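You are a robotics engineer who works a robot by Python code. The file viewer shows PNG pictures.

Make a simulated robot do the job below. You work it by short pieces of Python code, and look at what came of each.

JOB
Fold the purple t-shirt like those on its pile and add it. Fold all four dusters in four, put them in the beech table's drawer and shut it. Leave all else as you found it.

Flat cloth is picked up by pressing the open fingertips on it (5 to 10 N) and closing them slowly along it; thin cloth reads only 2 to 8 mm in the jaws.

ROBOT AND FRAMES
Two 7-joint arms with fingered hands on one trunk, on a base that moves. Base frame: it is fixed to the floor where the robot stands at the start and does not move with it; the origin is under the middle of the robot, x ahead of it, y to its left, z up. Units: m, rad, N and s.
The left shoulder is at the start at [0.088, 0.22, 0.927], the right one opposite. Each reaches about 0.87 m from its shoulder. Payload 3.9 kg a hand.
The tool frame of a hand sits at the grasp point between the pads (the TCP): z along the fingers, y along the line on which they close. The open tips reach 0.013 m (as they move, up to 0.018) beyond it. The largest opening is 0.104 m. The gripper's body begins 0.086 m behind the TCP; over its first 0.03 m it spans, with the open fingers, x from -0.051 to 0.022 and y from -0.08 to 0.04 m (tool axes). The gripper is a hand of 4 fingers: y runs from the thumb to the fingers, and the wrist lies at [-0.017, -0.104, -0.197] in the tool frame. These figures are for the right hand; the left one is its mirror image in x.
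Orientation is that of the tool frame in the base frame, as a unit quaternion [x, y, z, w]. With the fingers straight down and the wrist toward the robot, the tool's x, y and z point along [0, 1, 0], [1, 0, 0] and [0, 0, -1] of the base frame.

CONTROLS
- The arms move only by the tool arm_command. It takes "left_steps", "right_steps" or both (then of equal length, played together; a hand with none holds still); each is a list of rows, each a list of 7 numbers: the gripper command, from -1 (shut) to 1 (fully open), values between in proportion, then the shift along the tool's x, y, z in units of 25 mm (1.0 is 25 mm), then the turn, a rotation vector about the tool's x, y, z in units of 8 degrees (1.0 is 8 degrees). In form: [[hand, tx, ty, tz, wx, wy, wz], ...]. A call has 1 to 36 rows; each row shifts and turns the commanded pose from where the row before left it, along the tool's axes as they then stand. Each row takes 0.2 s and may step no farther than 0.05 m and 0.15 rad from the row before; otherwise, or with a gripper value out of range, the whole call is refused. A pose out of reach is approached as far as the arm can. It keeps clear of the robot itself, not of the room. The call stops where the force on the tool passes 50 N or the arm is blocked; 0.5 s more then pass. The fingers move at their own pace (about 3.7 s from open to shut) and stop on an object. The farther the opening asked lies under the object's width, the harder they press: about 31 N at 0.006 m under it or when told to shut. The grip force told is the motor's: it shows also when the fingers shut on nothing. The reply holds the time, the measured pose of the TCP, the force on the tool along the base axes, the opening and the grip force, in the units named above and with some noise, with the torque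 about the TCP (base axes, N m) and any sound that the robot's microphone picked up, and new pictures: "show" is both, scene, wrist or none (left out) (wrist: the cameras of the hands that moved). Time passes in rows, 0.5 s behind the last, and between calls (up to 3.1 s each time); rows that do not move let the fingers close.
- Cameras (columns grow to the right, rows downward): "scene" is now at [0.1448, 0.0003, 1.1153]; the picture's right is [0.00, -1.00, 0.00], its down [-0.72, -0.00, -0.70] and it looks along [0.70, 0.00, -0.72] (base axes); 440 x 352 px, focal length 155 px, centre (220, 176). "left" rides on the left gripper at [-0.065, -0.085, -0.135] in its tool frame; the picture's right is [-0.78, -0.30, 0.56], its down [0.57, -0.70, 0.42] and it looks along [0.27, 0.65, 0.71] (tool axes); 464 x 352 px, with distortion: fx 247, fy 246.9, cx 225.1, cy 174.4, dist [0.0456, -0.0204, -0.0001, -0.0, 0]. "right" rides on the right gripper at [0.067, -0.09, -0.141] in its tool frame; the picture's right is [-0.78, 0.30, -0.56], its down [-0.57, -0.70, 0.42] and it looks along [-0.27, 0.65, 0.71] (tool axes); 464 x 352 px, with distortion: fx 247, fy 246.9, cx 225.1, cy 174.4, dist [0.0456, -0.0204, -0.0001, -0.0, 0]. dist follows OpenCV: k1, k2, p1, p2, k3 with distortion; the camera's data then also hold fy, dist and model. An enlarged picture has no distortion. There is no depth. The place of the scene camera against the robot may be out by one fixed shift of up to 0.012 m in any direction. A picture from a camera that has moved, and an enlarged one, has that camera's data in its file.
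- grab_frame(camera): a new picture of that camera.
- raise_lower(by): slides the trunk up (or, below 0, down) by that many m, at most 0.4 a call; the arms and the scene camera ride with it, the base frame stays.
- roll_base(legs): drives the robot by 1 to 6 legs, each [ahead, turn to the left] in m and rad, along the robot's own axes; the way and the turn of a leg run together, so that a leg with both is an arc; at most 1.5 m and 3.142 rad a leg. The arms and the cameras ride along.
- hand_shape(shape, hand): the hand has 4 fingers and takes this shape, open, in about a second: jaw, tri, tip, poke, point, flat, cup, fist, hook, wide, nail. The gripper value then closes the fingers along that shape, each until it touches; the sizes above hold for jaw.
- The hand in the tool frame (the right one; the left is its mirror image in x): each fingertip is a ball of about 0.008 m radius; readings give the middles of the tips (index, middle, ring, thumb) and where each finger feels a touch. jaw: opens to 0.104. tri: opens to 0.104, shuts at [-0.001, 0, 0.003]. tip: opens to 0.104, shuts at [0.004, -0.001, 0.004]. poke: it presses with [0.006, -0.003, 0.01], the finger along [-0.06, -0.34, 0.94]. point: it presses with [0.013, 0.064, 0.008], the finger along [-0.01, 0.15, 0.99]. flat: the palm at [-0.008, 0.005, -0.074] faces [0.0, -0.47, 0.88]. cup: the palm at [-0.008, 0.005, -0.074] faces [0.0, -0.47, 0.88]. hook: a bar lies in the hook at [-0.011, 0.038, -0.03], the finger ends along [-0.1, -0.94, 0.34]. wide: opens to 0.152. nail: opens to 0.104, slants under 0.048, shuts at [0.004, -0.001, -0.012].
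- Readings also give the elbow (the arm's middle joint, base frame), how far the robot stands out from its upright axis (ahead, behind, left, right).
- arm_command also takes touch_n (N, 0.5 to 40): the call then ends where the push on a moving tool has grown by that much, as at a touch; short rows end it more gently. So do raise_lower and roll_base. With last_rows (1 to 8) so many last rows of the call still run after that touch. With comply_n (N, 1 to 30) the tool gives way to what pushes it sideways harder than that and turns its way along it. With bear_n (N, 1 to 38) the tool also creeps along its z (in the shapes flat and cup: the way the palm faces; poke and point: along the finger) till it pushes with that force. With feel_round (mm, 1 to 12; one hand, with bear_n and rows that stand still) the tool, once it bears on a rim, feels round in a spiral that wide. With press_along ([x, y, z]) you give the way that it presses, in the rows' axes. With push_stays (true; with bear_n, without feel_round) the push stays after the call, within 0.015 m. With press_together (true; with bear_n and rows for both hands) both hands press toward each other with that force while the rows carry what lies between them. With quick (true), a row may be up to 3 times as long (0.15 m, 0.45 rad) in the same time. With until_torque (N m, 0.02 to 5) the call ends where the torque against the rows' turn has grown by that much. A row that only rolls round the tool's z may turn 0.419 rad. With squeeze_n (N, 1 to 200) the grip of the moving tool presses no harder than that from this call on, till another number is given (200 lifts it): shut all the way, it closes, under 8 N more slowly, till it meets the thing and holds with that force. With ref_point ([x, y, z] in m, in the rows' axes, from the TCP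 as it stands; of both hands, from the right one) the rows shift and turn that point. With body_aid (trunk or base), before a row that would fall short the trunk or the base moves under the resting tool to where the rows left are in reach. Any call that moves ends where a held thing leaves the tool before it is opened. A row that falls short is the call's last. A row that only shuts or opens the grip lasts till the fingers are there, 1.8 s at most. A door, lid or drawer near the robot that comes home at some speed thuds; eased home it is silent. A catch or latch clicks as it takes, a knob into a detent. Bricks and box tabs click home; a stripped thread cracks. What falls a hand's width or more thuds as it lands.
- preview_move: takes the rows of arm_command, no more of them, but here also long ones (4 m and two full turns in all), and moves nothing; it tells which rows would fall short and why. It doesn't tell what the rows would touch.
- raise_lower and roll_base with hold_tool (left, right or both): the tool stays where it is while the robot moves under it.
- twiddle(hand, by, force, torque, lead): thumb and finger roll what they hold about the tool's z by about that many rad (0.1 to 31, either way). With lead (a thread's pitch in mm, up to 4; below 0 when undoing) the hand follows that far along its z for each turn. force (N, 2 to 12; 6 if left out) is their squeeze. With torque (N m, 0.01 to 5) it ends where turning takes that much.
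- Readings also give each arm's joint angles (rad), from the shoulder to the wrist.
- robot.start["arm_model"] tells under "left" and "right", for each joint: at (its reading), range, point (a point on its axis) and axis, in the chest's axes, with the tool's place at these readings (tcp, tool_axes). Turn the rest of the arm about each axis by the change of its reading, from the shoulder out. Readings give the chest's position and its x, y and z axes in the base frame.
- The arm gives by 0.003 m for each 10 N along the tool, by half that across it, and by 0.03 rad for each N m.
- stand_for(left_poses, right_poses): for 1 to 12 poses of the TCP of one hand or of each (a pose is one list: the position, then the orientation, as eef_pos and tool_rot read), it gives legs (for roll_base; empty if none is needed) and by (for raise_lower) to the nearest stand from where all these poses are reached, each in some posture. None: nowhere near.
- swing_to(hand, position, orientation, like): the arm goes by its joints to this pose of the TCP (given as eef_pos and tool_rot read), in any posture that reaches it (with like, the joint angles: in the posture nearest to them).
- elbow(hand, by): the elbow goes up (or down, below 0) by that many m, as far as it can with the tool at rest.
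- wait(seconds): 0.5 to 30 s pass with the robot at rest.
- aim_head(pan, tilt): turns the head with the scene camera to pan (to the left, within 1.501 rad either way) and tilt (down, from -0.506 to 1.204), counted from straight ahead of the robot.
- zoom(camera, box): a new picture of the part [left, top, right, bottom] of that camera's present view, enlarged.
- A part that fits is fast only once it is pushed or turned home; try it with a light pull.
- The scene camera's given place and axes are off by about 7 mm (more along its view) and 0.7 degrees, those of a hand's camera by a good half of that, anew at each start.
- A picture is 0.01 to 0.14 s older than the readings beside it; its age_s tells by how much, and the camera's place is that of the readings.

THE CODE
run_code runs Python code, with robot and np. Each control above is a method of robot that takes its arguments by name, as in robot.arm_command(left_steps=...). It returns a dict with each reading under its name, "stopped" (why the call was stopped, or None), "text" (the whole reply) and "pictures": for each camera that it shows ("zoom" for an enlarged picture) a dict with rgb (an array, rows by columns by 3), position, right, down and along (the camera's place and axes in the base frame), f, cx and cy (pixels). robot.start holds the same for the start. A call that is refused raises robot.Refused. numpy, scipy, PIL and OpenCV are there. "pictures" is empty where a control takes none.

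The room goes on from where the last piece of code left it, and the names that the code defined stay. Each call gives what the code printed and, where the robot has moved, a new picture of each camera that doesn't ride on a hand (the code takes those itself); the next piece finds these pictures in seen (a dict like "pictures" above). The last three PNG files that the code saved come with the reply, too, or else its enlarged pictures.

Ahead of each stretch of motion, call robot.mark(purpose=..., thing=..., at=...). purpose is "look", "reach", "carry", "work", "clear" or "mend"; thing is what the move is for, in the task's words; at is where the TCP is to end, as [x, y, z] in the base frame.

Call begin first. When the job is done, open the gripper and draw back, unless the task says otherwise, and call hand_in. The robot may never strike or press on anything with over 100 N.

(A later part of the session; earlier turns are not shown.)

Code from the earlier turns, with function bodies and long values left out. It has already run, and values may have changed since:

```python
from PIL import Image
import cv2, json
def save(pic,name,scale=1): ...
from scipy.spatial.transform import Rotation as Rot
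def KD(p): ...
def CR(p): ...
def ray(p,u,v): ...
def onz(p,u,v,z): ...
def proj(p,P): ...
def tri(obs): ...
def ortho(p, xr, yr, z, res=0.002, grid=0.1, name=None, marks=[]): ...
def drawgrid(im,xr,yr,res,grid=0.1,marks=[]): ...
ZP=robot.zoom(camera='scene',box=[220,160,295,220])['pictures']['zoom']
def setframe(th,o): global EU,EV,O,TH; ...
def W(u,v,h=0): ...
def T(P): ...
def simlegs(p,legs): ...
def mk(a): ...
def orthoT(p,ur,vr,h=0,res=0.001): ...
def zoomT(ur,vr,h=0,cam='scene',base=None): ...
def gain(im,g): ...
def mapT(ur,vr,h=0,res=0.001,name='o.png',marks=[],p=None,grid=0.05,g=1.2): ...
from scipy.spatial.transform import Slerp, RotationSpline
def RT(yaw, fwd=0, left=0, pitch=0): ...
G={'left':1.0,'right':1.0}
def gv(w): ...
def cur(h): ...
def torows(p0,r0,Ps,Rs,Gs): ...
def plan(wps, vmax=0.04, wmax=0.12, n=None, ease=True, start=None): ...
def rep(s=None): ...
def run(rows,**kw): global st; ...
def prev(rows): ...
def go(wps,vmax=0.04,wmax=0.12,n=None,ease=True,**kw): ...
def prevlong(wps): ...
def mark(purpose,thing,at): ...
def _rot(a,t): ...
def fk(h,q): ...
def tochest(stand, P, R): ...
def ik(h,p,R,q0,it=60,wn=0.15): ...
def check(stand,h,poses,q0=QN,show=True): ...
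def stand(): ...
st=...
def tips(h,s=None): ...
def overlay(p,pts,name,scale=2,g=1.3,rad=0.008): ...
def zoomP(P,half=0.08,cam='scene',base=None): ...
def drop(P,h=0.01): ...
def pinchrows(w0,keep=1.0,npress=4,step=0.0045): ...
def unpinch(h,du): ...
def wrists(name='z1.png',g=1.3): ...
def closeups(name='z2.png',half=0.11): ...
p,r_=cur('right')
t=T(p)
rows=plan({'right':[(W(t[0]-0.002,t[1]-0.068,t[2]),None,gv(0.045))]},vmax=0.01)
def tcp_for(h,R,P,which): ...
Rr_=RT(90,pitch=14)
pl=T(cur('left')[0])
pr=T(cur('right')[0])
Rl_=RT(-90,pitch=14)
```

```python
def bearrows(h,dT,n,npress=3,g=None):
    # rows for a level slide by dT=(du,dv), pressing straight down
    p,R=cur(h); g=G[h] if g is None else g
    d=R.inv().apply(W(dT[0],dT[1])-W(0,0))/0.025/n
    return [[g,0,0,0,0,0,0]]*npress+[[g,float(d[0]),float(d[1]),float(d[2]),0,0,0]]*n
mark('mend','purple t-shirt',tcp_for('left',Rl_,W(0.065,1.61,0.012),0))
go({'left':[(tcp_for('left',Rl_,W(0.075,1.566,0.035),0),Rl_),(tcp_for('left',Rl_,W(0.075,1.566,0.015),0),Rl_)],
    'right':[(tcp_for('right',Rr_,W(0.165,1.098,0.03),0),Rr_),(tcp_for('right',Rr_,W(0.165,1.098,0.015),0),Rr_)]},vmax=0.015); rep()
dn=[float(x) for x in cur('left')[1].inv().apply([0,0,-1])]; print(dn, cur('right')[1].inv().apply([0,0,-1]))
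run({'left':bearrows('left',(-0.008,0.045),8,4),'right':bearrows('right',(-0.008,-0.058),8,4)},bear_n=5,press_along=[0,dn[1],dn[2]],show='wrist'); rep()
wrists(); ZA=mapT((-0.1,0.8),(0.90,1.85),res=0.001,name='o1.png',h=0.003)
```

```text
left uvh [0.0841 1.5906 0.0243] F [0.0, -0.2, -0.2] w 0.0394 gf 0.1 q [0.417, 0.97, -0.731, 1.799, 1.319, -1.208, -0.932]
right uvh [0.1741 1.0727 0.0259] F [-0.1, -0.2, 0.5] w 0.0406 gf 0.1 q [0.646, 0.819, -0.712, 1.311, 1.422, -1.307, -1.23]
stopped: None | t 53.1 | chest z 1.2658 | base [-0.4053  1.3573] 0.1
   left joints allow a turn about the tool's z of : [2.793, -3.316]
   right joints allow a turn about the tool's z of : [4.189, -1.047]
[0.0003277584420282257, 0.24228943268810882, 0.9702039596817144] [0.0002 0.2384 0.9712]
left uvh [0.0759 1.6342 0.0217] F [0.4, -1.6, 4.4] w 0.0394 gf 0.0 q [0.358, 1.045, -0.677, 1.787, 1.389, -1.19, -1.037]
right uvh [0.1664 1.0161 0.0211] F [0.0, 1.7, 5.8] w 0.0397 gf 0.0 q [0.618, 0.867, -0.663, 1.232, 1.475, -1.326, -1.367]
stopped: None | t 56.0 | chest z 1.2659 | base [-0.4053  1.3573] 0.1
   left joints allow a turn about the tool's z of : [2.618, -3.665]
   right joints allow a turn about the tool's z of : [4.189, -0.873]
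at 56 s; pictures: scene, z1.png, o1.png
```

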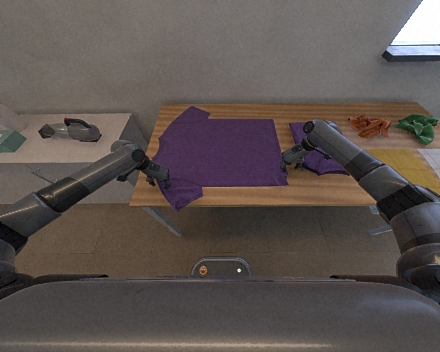

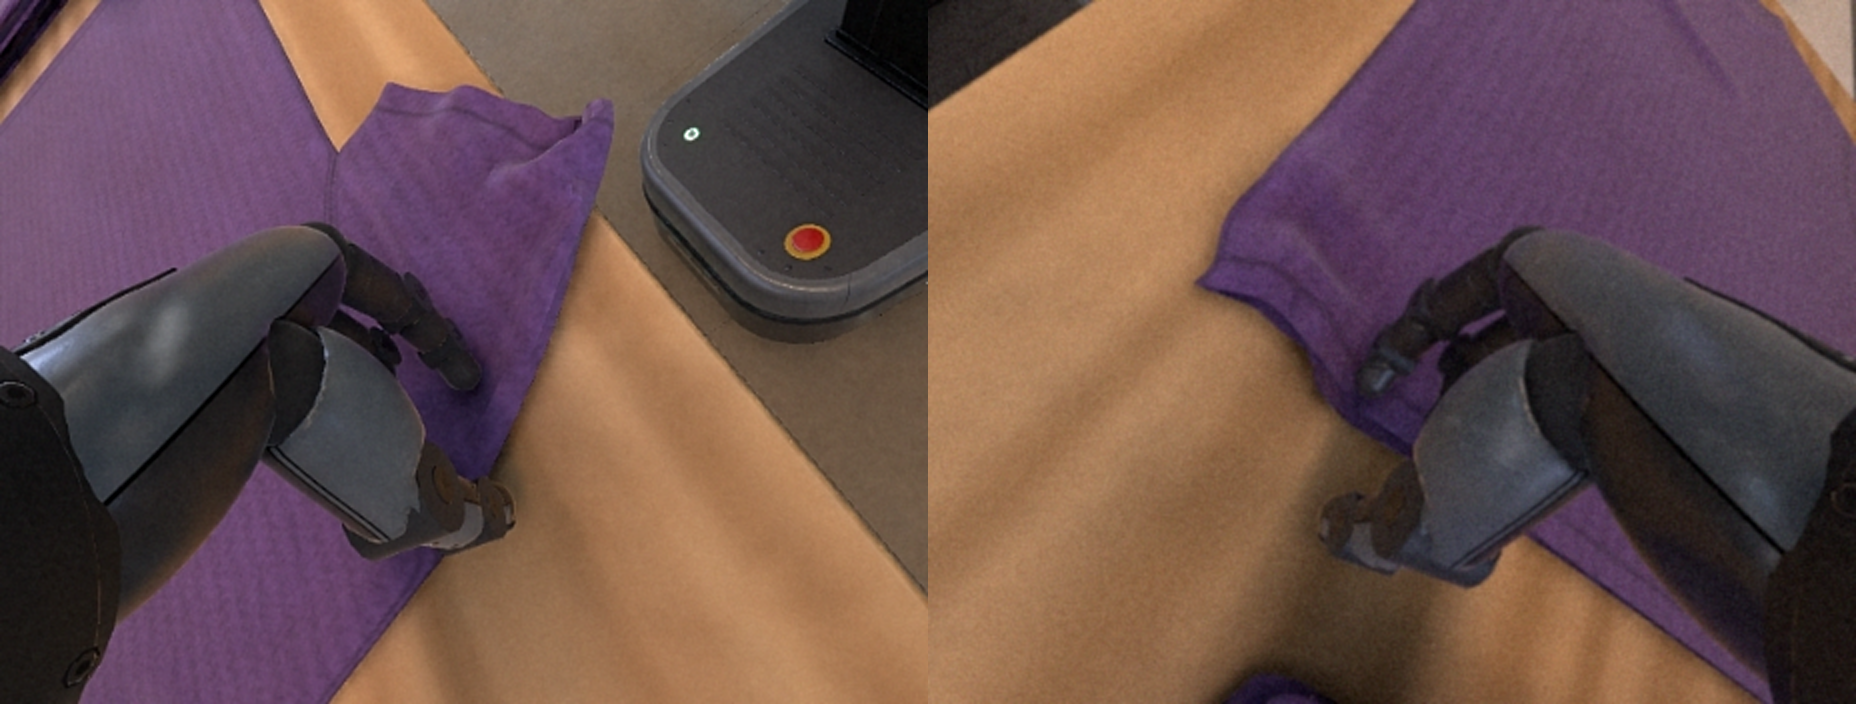

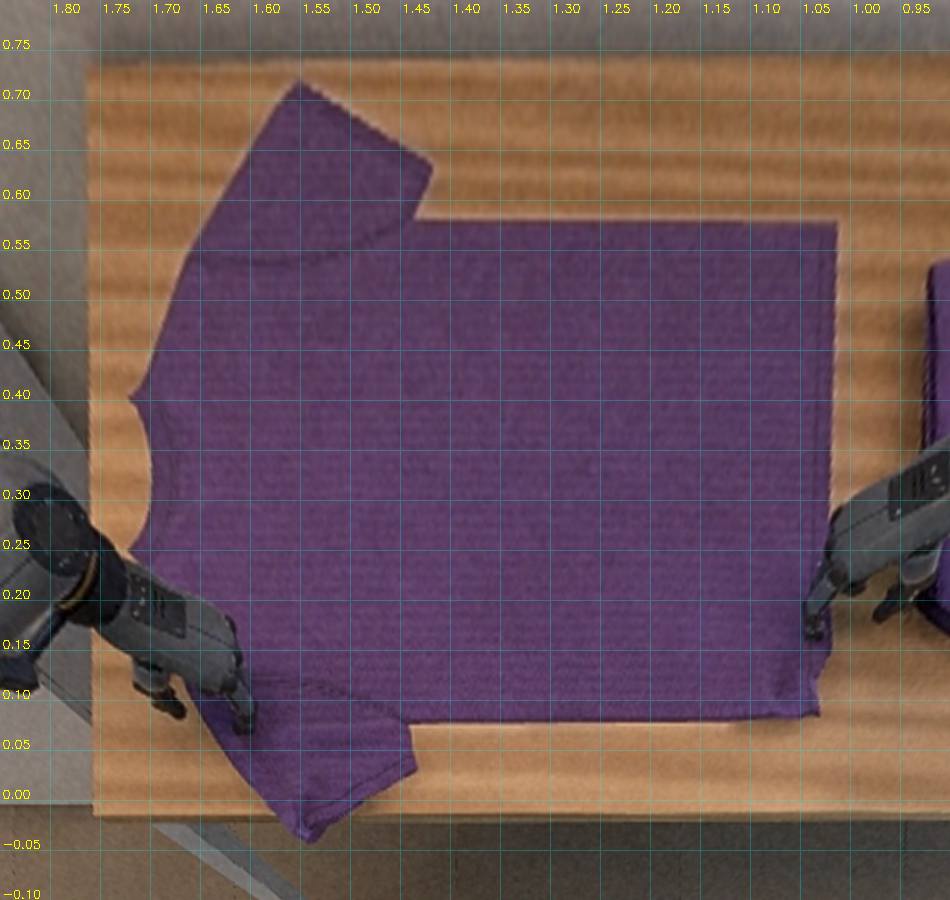

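```python
def pinchpose(thumb,yaw,w,h):
    d=np.array([np.cos(np.radians(yaw)),np.sin(np.radians(yaw))]); c=np.array(thumb)+d*(w/2+0.008)
    return W(c[0],c[1],h),RT(yaw)
pl=T(cur('left')[0]); pr=T(cur('right')[0])
w0=0.036
PL,RL=pinchpose((0.004,1.547),-5,w0,0.07); PR,RR=pinchpose((0.099,1.054),20,w0,0.07)
mark('reach','purple t-shirt',PL-[0,0,0.05])
rows=plan({'left':[(W(pl[0],pl[1]-0.005,0.05),RT(-85,pitch=12)),(PL,RL)],'right':[(W(pr[0],pr[1]+0.005,0.05),RT(85,pitch=12)),(PR,RR)]})
print(prev(rows)); run(rows)
st=robot.hand_shape(shape='jaw',hand='left'); st=robot.hand_shape(shape='jaw',hand='right'); G.update(left=1,right=1)
go({'left':[(PL-[0,0,0.03],RL,gv(w0))],'right':[(PR-[0,0,0.03],RR,gv(w0))]},n=12,show='wrist'); rep(); print(st['left_fingertips'],st['right_fingertips'])
def landing(name='z1.png',h=0.004):
    ims=[]
    for hd in ('left','right'):
        p=robot.grab_frame(camera=hd)['pictures'][hd]
        ims.append(overlay(p,[drop(x,h) for x in tips(hd)],None))
    Image.fromarray(np.hstack(ims)).save(name)
landing(); ZA=mapT((-0.1,0.8),(0.90,1.85),res=0.001,name='o1.png',h=0.003,marks=[T(x) for hd in ('left','right') for x in tips(hd)])
```

```text
every row is in reach
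left fingertips at the last pose, as now bent (base frame): [[0.705, 1.199, 0.865], [0.68, 1.223, 0.916], [0.679, 1.243, 0.923], [0.652, 1.218, 0.867]]
right fingertips at the last pose, as now bent (base frame): [[0.755, 0.738, 0.866], [0.731, 0.711, 0.916], [0.732, 0.692, 0.925], [0.703, 0.715, 0.868]]
left uvh [0.0311 1.5453 0.0387] F [0.1, 0.1, 0.2] w 0.0365 gf 0.1 q [-0.197, 0.696, -0.597, 2.189, 0.002, -1.096, 0.764]
right uvh [0.1231 1.0632 0.0394] F [0.2, -0.1, 0.2] w 0.0358 gf 0.0 q [0.026, 0.939, -0.438, 1.911, 0.691, -0.834, 0.255]
stopped: None | t 65.1 | chest z 1.2655 | base [-0.4053  1.3573] 0.1
   left joints allow a turn about the tool's z of : [4.363, -1.745]
   right joints allow a turn about the tool's z of : [3.665, -3.316]
[[-0.0087, 0.0251, 0.0039], [0.0103, 0.0263, 0.0037], [0.0321, 0.0256, 0.0008], [0.0003, -0.0256, 0.0028]] [[0.0091, 0.0251, 0.0043], [-0.0102, 0.0247, 0.0037], [-0.0328, 0.0256, -0.0004], [0.0001, -0.0244, 0.0017]]
at 65 s; pictures: scene, z1.png, o1.png
```

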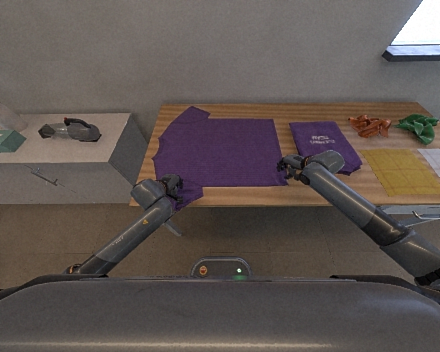

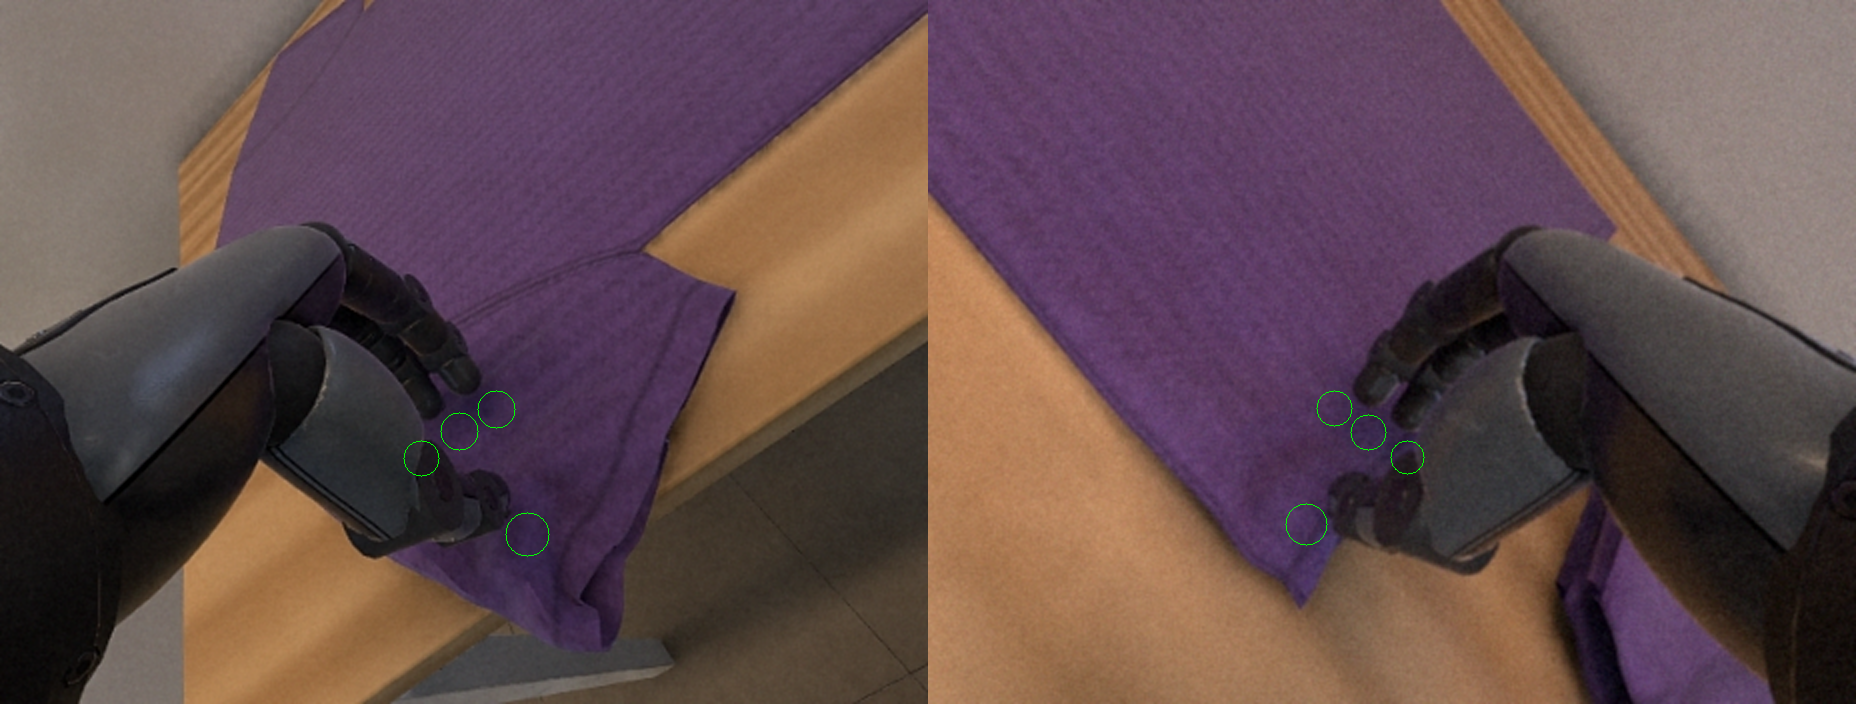

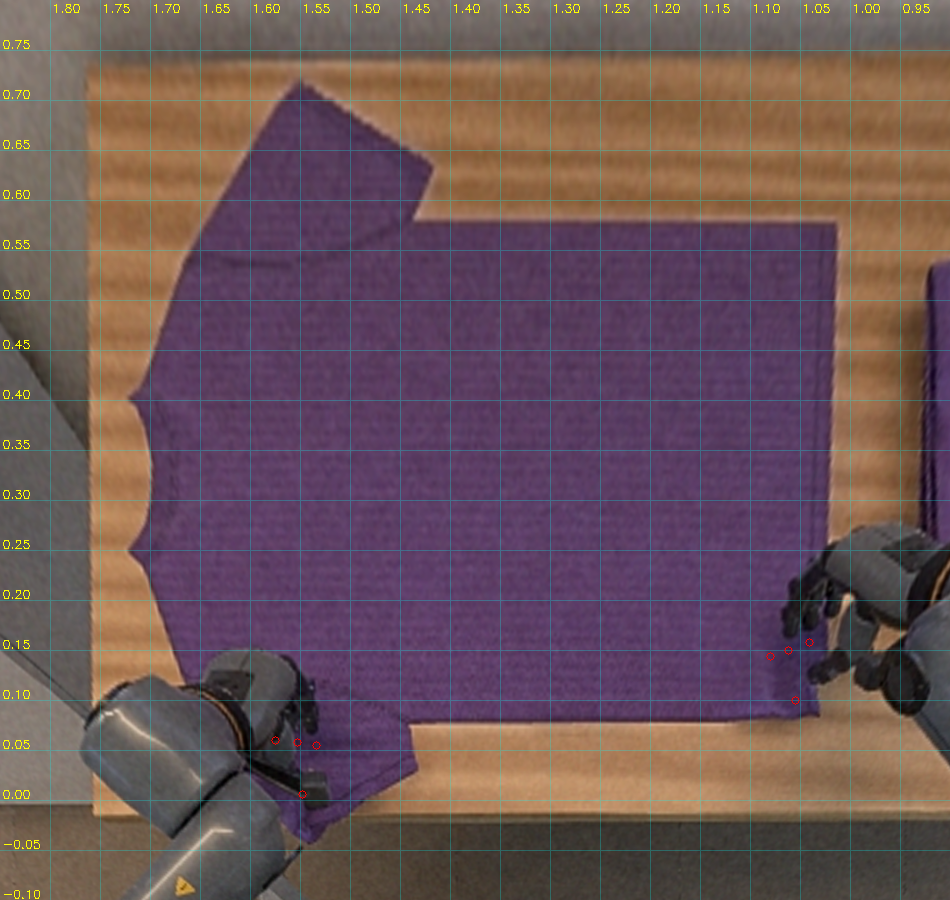

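```python
PL,RL=pinchpose((0.004,1.547),-5,w0,0.018); PR,RR=pinchpose((0.094,1.056),20,w0,0.018)
RL=RT(-5,pitch=-1.5); RR=RT(20,pitch=-2.5)
go({'left':[(PL,RL)],'right':[(PR,RR)]},n=4)
mark('work','purple t-shirt',PL)
run({'left':pinchrows(w0,step=0.004),'right':pinchrows(w0,step=0.004)},bear_n=7,squeeze_n=18,show='wrist'); rep(); print(st['left_fingertips'],st['right_fingertips'])
wrists(); closeups(); ZA=mapT((-0.1,0.8),(0.90,1.85),res=0.001,name='o1.png',h=0.003)
```

```text
left uvh [0.0454 1.5428 0.0137] F [-1.8, -0.2, 7.7] w 0.009 gf 18.1 q [-0.183, 0.649, -0.613, 2.075, -0.054, -0.991, 0.78]
right uvh [0.1342 1.0709 0.0124] F [-0.6, -0.8, 6.4] w 0.0096 gf 17.8 q [0.04, 0.866, -0.475, 1.815, 0.632, -0.74, 0.23]
stopped: None | t 69.9 | chest z 1.2653 | base [-0.4053  1.3573] 0.1
   right_mean force : [-1.39, -0.63, 7.08]
   right joints allow a turn about the tool's z of : [3.491, -3.316]
   left joints allow a turn about the tool's z of : [5.061, -1.571]
   left_mean force : [-1.85, -0.09, 7.57]
[[-0.0085, 0.0114, 0.0033], [0.0107, 0.0097, 0.0036], [0.0301, 0.0071, 0.0013], [-0.0005, -0.0044, 0.0]] [[0.0081, 0.0097, 0.0024], [-0.0116, 0.0123, 0.0036], [-0.0291, 0.0073, 0.0015], [0.0008, -0.0062, 0.0001]]
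at 70 s; pictures: scene, z1.png, z2.png, o1.png
```

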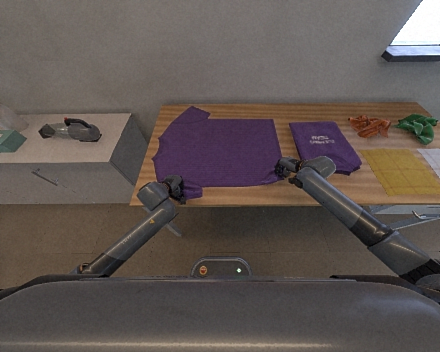

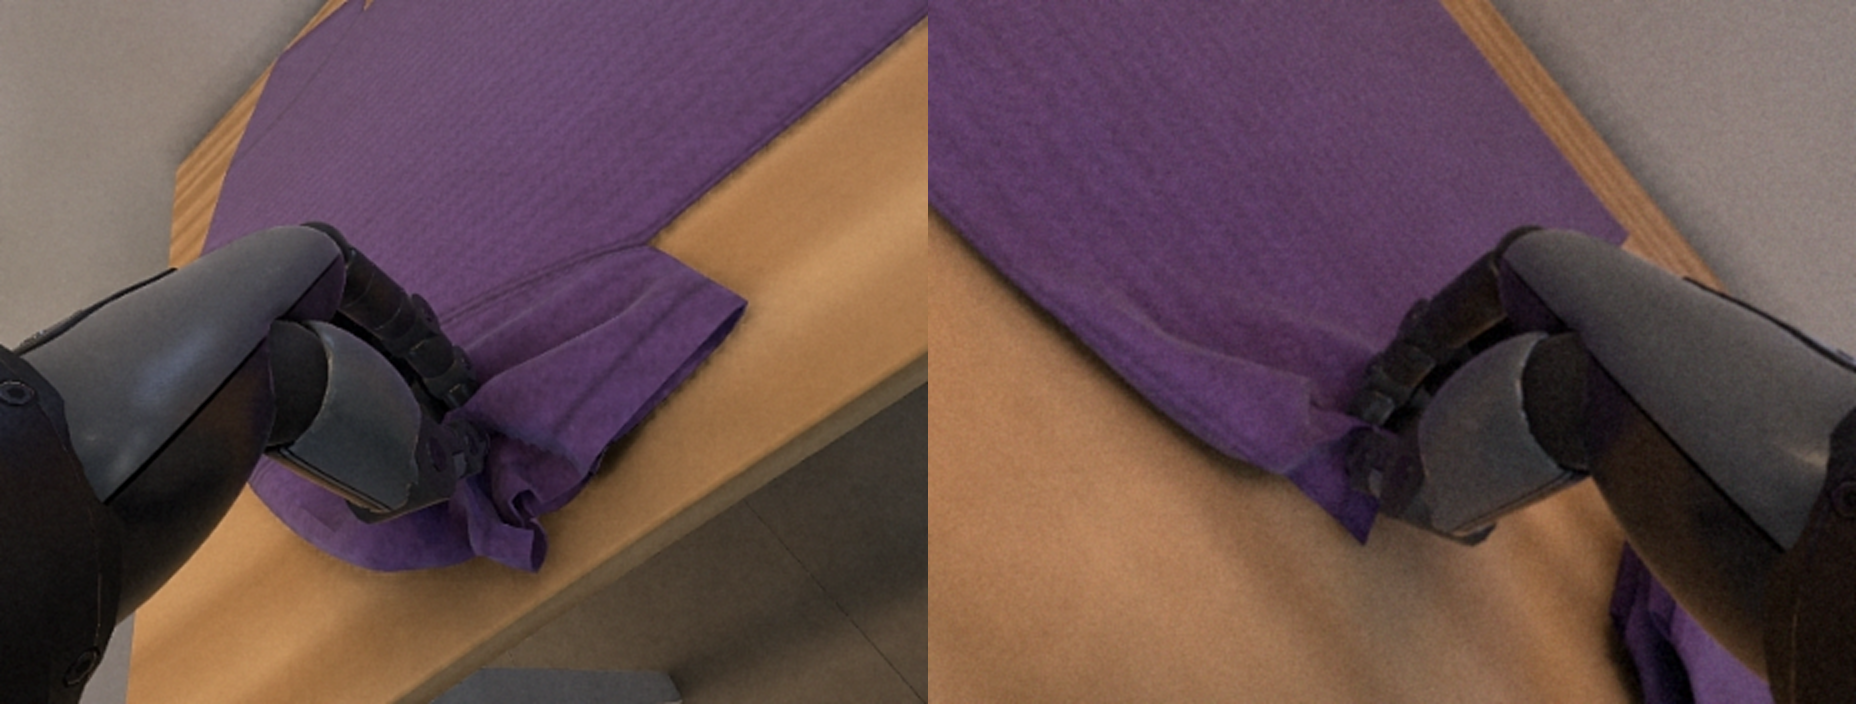

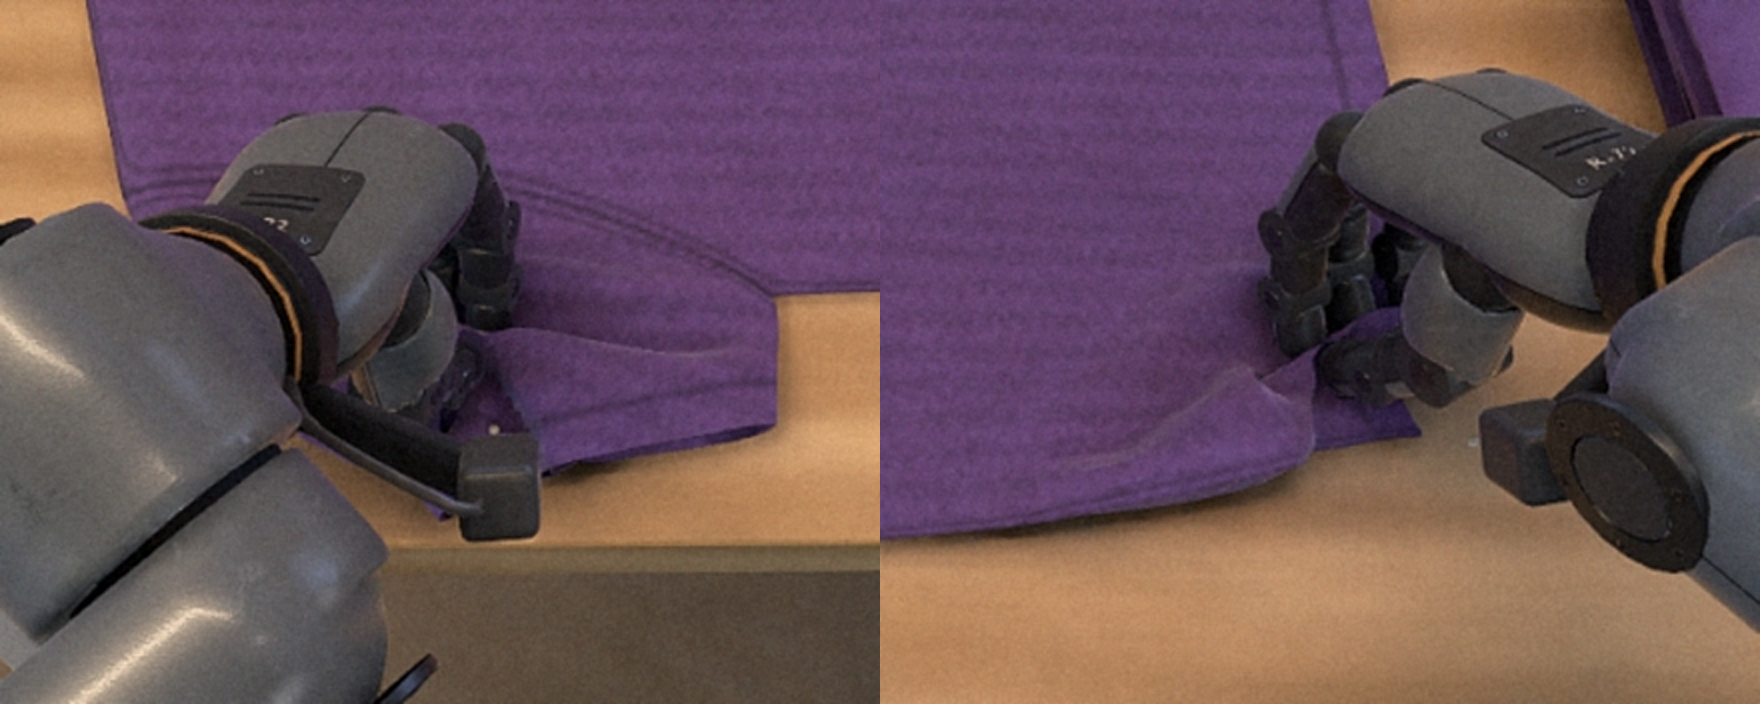

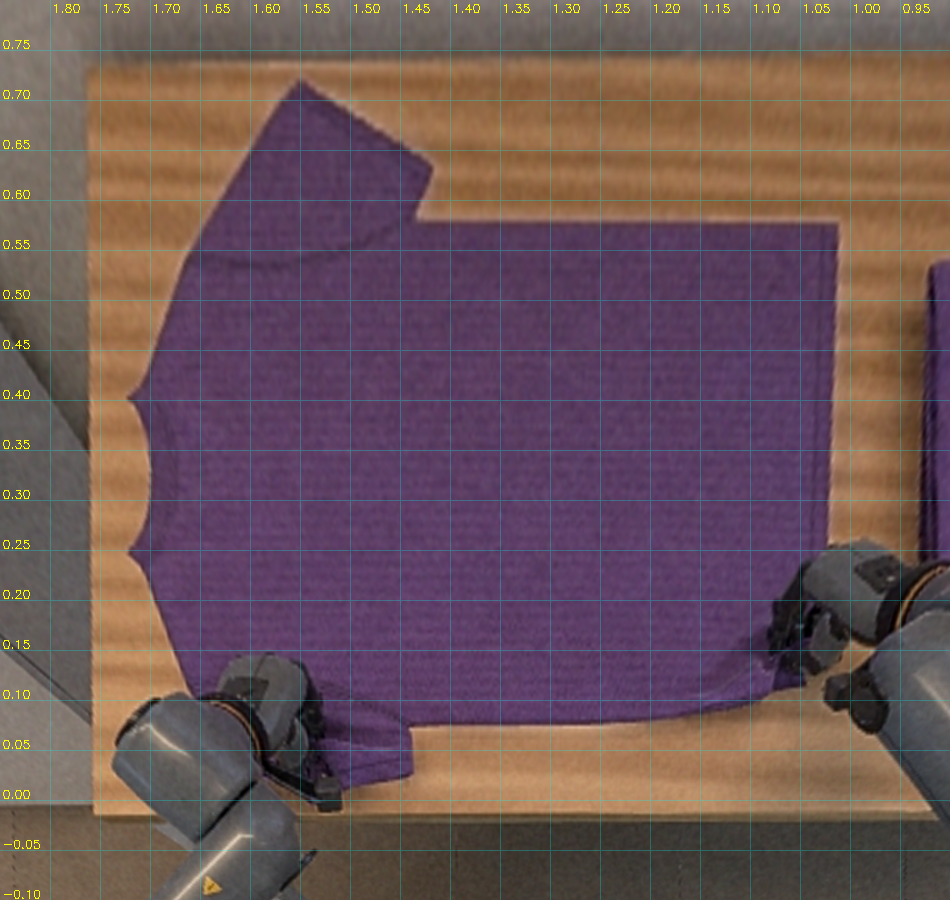

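```python
gl=T(cur('left')[0]); gr=T(cur('right')[0]); D=0.135
mark('work','purple t-shirt',W(gl[0]-D,gl[1],0.035))
rows=plan({'left':[(W(gl[0]-0.005,gl[1],0.028),RT(-5)),(W(gl[0]-D,gl[1],0.035),RT(-5,pitch=12))],'right':[(W(gr[0]-0.005,gr[1]-0.002,0.028),RT(20)),(W(gr[0]-D,gr[1]-0.004,0.035),RT(15,pitch=5))]},vmax=0.018)
t=prev(rows); print(t)
if 'every row' in t:
    run(rows,show='wrist'); rep()
    wrists(); ZA=mapT((-0.2,0.7),(0.90,1.85),res=0.001,name='o1.png',h=0.003)
Zp=mapT((0.05,0.6),(0.58,1.05),h=0.04,res=0.0007,name='o2.png')
```

```text
every row is in reach
left fingertips at the last pose, as now bent (base frame): [[0.57, 1.21, 0.83], [0.573, 1.229, 0.83], [0.573, 1.248, 0.833], [0.558, 1.219, 0.836]]
right fingertips at the last pose, as now bent (base frame): [[0.616, 0.747, 0.831], [0.621, 0.729, 0.831], [0.621, 0.709, 0.833], [0.602, 0.737, 0.836]]
left uvh [-0.0898  1.5424  0.0321] F [0.2, -0.3, -0.2] w 0.008 gf 18.2 q [-0.428, 0.764, -0.642, 2.403, -0.005, -1.26, 0.775]
right uvh [-0.0009  1.0668  0.0322] F [0.4, -0.1, 0.1] w 0.0064 gf 17.9 q [-0.365, 0.988, -0.342, 2.224, 0.463, -0.897, 0.443]
stopped: None | t 72.6 | chest z 1.2661 | base [-0.4053  1.3573] 0.1
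   left joints allow a turn about the tool's z of : [4.538, -1.396]
   right joints allow a turn about the tool's z of : [2.094, -3.84]
at 73 s; pictures: scene, z1.png, o1.png, o2.png
```

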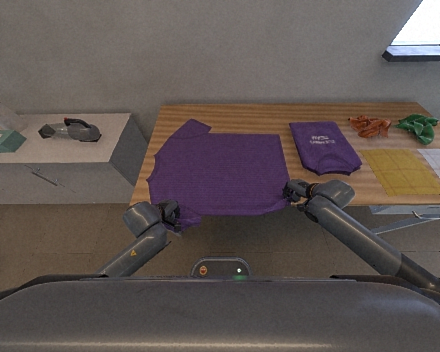

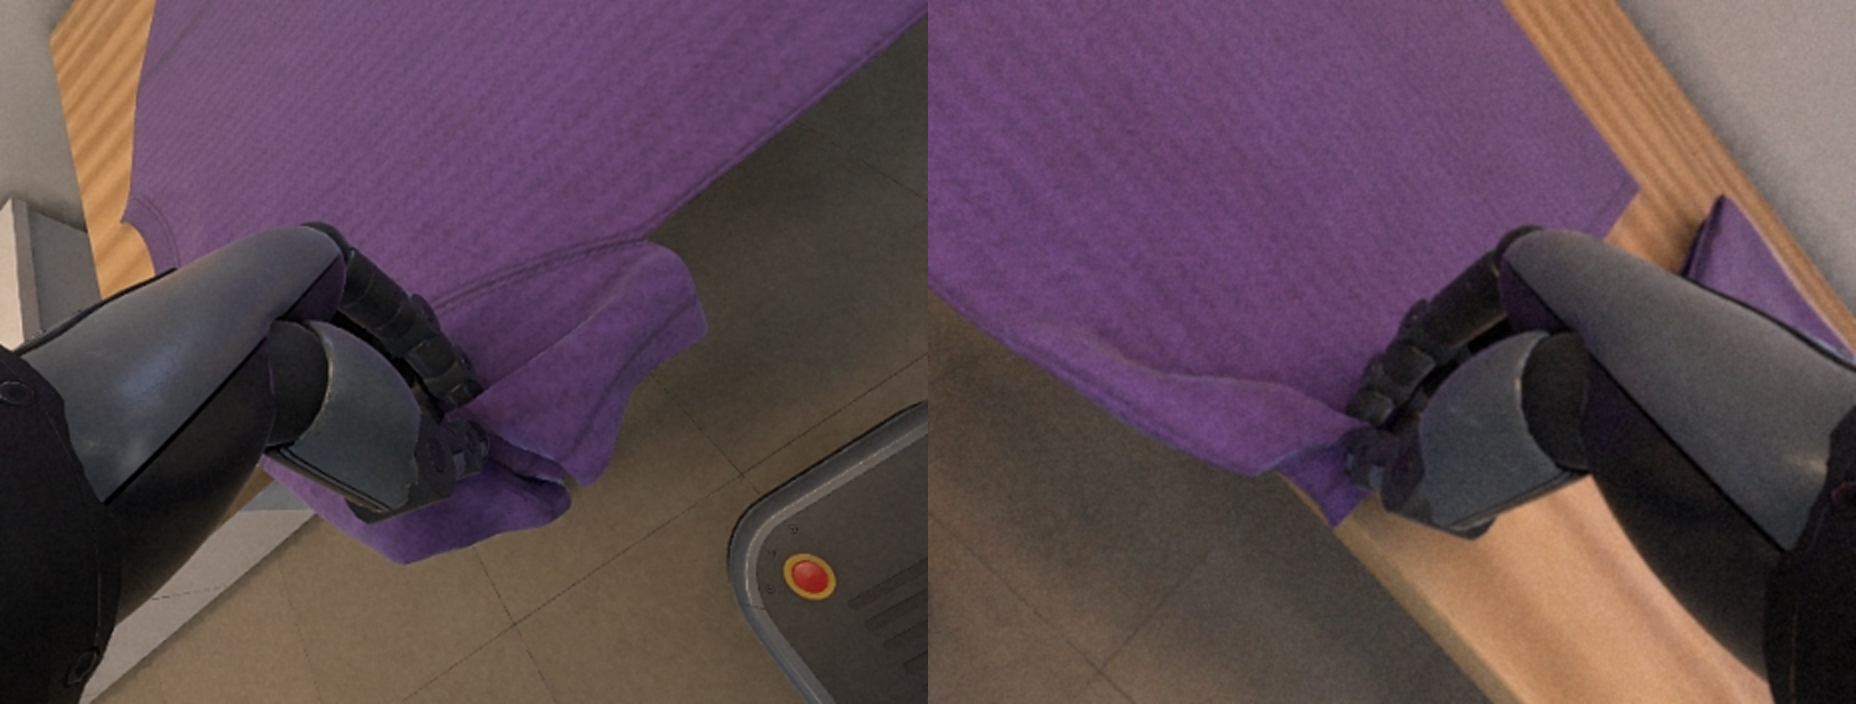

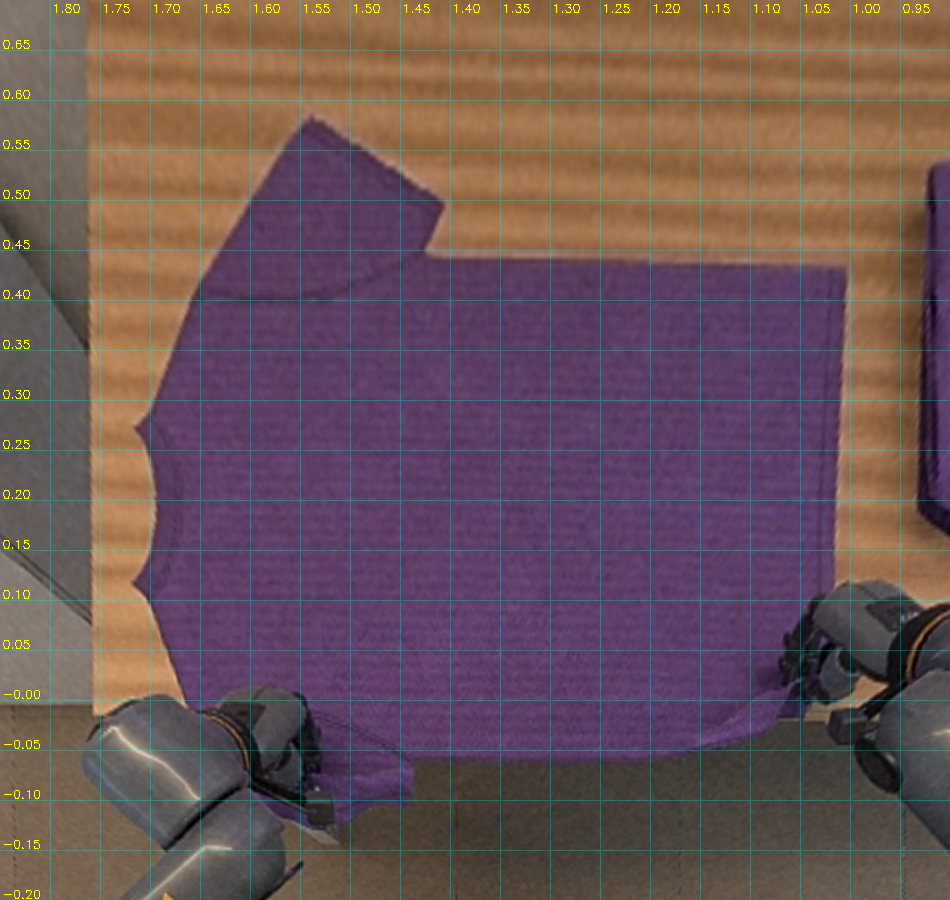

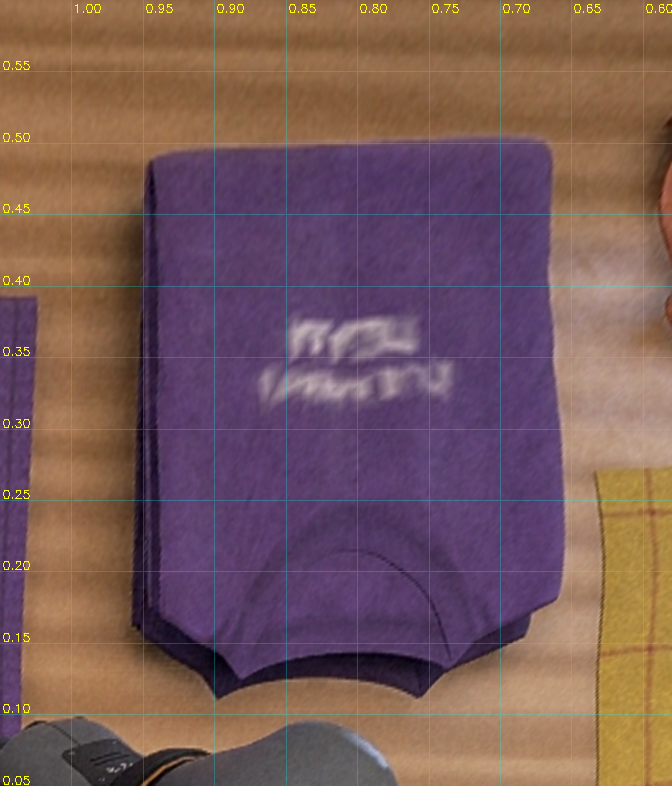

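```python
def px(p,u,v,h): return proj(p,W(u,v,h))[0]
for nm,a,b in [('neckL',(120,385),(0.125,0.883)),('neckR',(337,524),(0.133,0.736)),('lowneckL',(115,412),(0.112,0.898)),('lowneckR',(318,557),(0.113,0.756)),('shL',(87,291),(0.173,0.938)),('shR',(497,534),(0.18,0.661)),('farR',(784,260),(0.497,0.666)),('farL',(408,87),(0.49,0.938))]:
    uv=px(Zp,b[0],b[1],0.04); X,e=tri([(ZP,a[0]/2,a[1]/2),(Zp,uv[0],uv[1])]); print(nm,T(X),e)
# flat reference points on the table for the same pair of views
uv=px(Zp,0.271,0.633,0.04); X,e=tri([(ZP,716/2,535/2),(Zp,uv[0],uv[1])]); print('yellow corner',T(X),e)
```

```text
neckL [0.1311 0.8775 0.0346] [0.0021, 0.0021]
neckR [0.137  0.7308 0.0355] [0.0009, 0.0009]
lowneckL [0.1295 0.8786 0.0157] [0.0018, 0.0018]
lowneckR [0.1282 0.733  0.0172] [0.0006, 0.0006]
shL [0.1696 0.9412 0.0446] [0.0001, 0.0001]
shR [0.1772 0.6675 0.0472] [0.0022, 0.0022]
farR [0.4788 0.6826 0.0549] [0.0006, 0.0006]
farL [0.4733 0.9475 0.0544] [0.0009, 0.0009]
yellow corner [0.2899 0.6074 0.0183] [0.0004, 0.0004]
at 73 s; pictures: none, as the robot has not moved
```

```python
def arc(p0,p1,uf,hend,R0,R1,k=0.85,n=6,axis=0,h0=0.008):
    # arc over a fold line at coordinate uf (axis 0: u, 1: v); p0,p1 in table coordinates
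    r0=np.hypot(p0[axis]-uf,p0[2]-h0); r1=np.hypot(p1[axis]-uf,hend-h0); s=np.sign(p1[axis]-uf)
    a0=np.arctan2(p0[2]-h0,-s*(p0[axis]-uf)); a1=np.arctan2(hend-h0,-s*(p1[axis]-uf))
    sl=Slerp([0,1],Rot.concatenate([R0,R1])); out=[]
    for f in np.linspace(0,1,n+1)[1:]:
        a=a0+(a1-a0)*f; r=r0+(r1-r0)*f; kk=1-(1-k)*np.sin(np.pi*f)
        q=[0,0]; q[axis]=uf-s*r*np.cos(a); q[1-axis]=p0[1-axis]+(p1[1-axis]-p0[1-axis])*f
        out.append((W(q[0],q[1],max(h0+r*np.sin(a)*kk,min(hend,p0[2]))),sl(f)))
    return out
gl=T(cur('left')[0]); gr=T(cur('right')[0])
wl=arc(gl,(0.188,1.538),0.051,0.026,cur('left')[1],RT(5,pitch=25)); wr=arc(gr,(0.082,1.066),0.036,0.026,cur('right')[1],RT(-15,pitch=30),k=1.15)
print([T(w[0]).round(3) for w in wl],[T(w[0]).round(3) for w in wr])
rows=plan({'left':wl,'right':wr},vmax=0.025); t=prev(rows); print(len(rows['left']),t)
if 'every row' in t:
    mark('work','purple t-shirt',wl[-1][0]); run(rows,show='wrist'); rep()
    wrists(); closeups(); ZA=mapT((-0.1,0.62),(0.95,1.8),res=0.0008,name='o1.png',h=0.004)
```

```text
[array([-0.063,  1.542,  0.087]), array([-0.011,  1.541,  0.118]), array([0.054, 1.54 , 0.127]), array([0.117, 1.539, 0.115]), array([0.165, 1.539, 0.081]), array([0.188, 1.538, 0.026])] [array([0.01 , 1.067, 0.047]), array([0.024, 1.067, 0.058]), array([0.041, 1.066, 0.061]), array([0.058, 1.066, 0.056]), array([0.072, 1.066, 0.043]), array([0.082, 1.066, 0.026])]
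17 every row is in reach
left fingertips at the last pose, as now bent (base frame): [[0.847, 1.183, 0.823], [0.845, 1.202, 0.824], [0.844, 1.221, 0.826], [0.835, 1.19, 0.832]]
right fingertips at the last pose, as now bent (base frame): [[0.7, 0.734, 0.82], [0.693, 0.716, 0.82], [0.685, 0.699, 0.824], [0.686, 0.732, 0.83]]
left uvh [0.1887 1.5387 0.027 ] F [-0.6, 0.3, 0.3] w 0.0067 gf 18.3 q [0.527, 0.426, -0.553, 1.391, 0.499, -1.457, 0.653]
right uvh [0.0826 1.0657 0.0258] F [0.0, -0.2, 0.7] w 0.0058 gf 17.7 q [0.211, 0.787, -0.468, 1.778, 0.709, -1.489, 0.799]
stopped: None | t 76.9 | chest z 1.2664 | base [-0.4053  1.3573] 0.1
   left joints allow a turn about the tool's z of : [1.396, -1.396]
   right joints allow a turn about the tool's z of : [2.269, -2.094]
at 77 s; pictures: scene, z1.png, z2.png, o1.png
```

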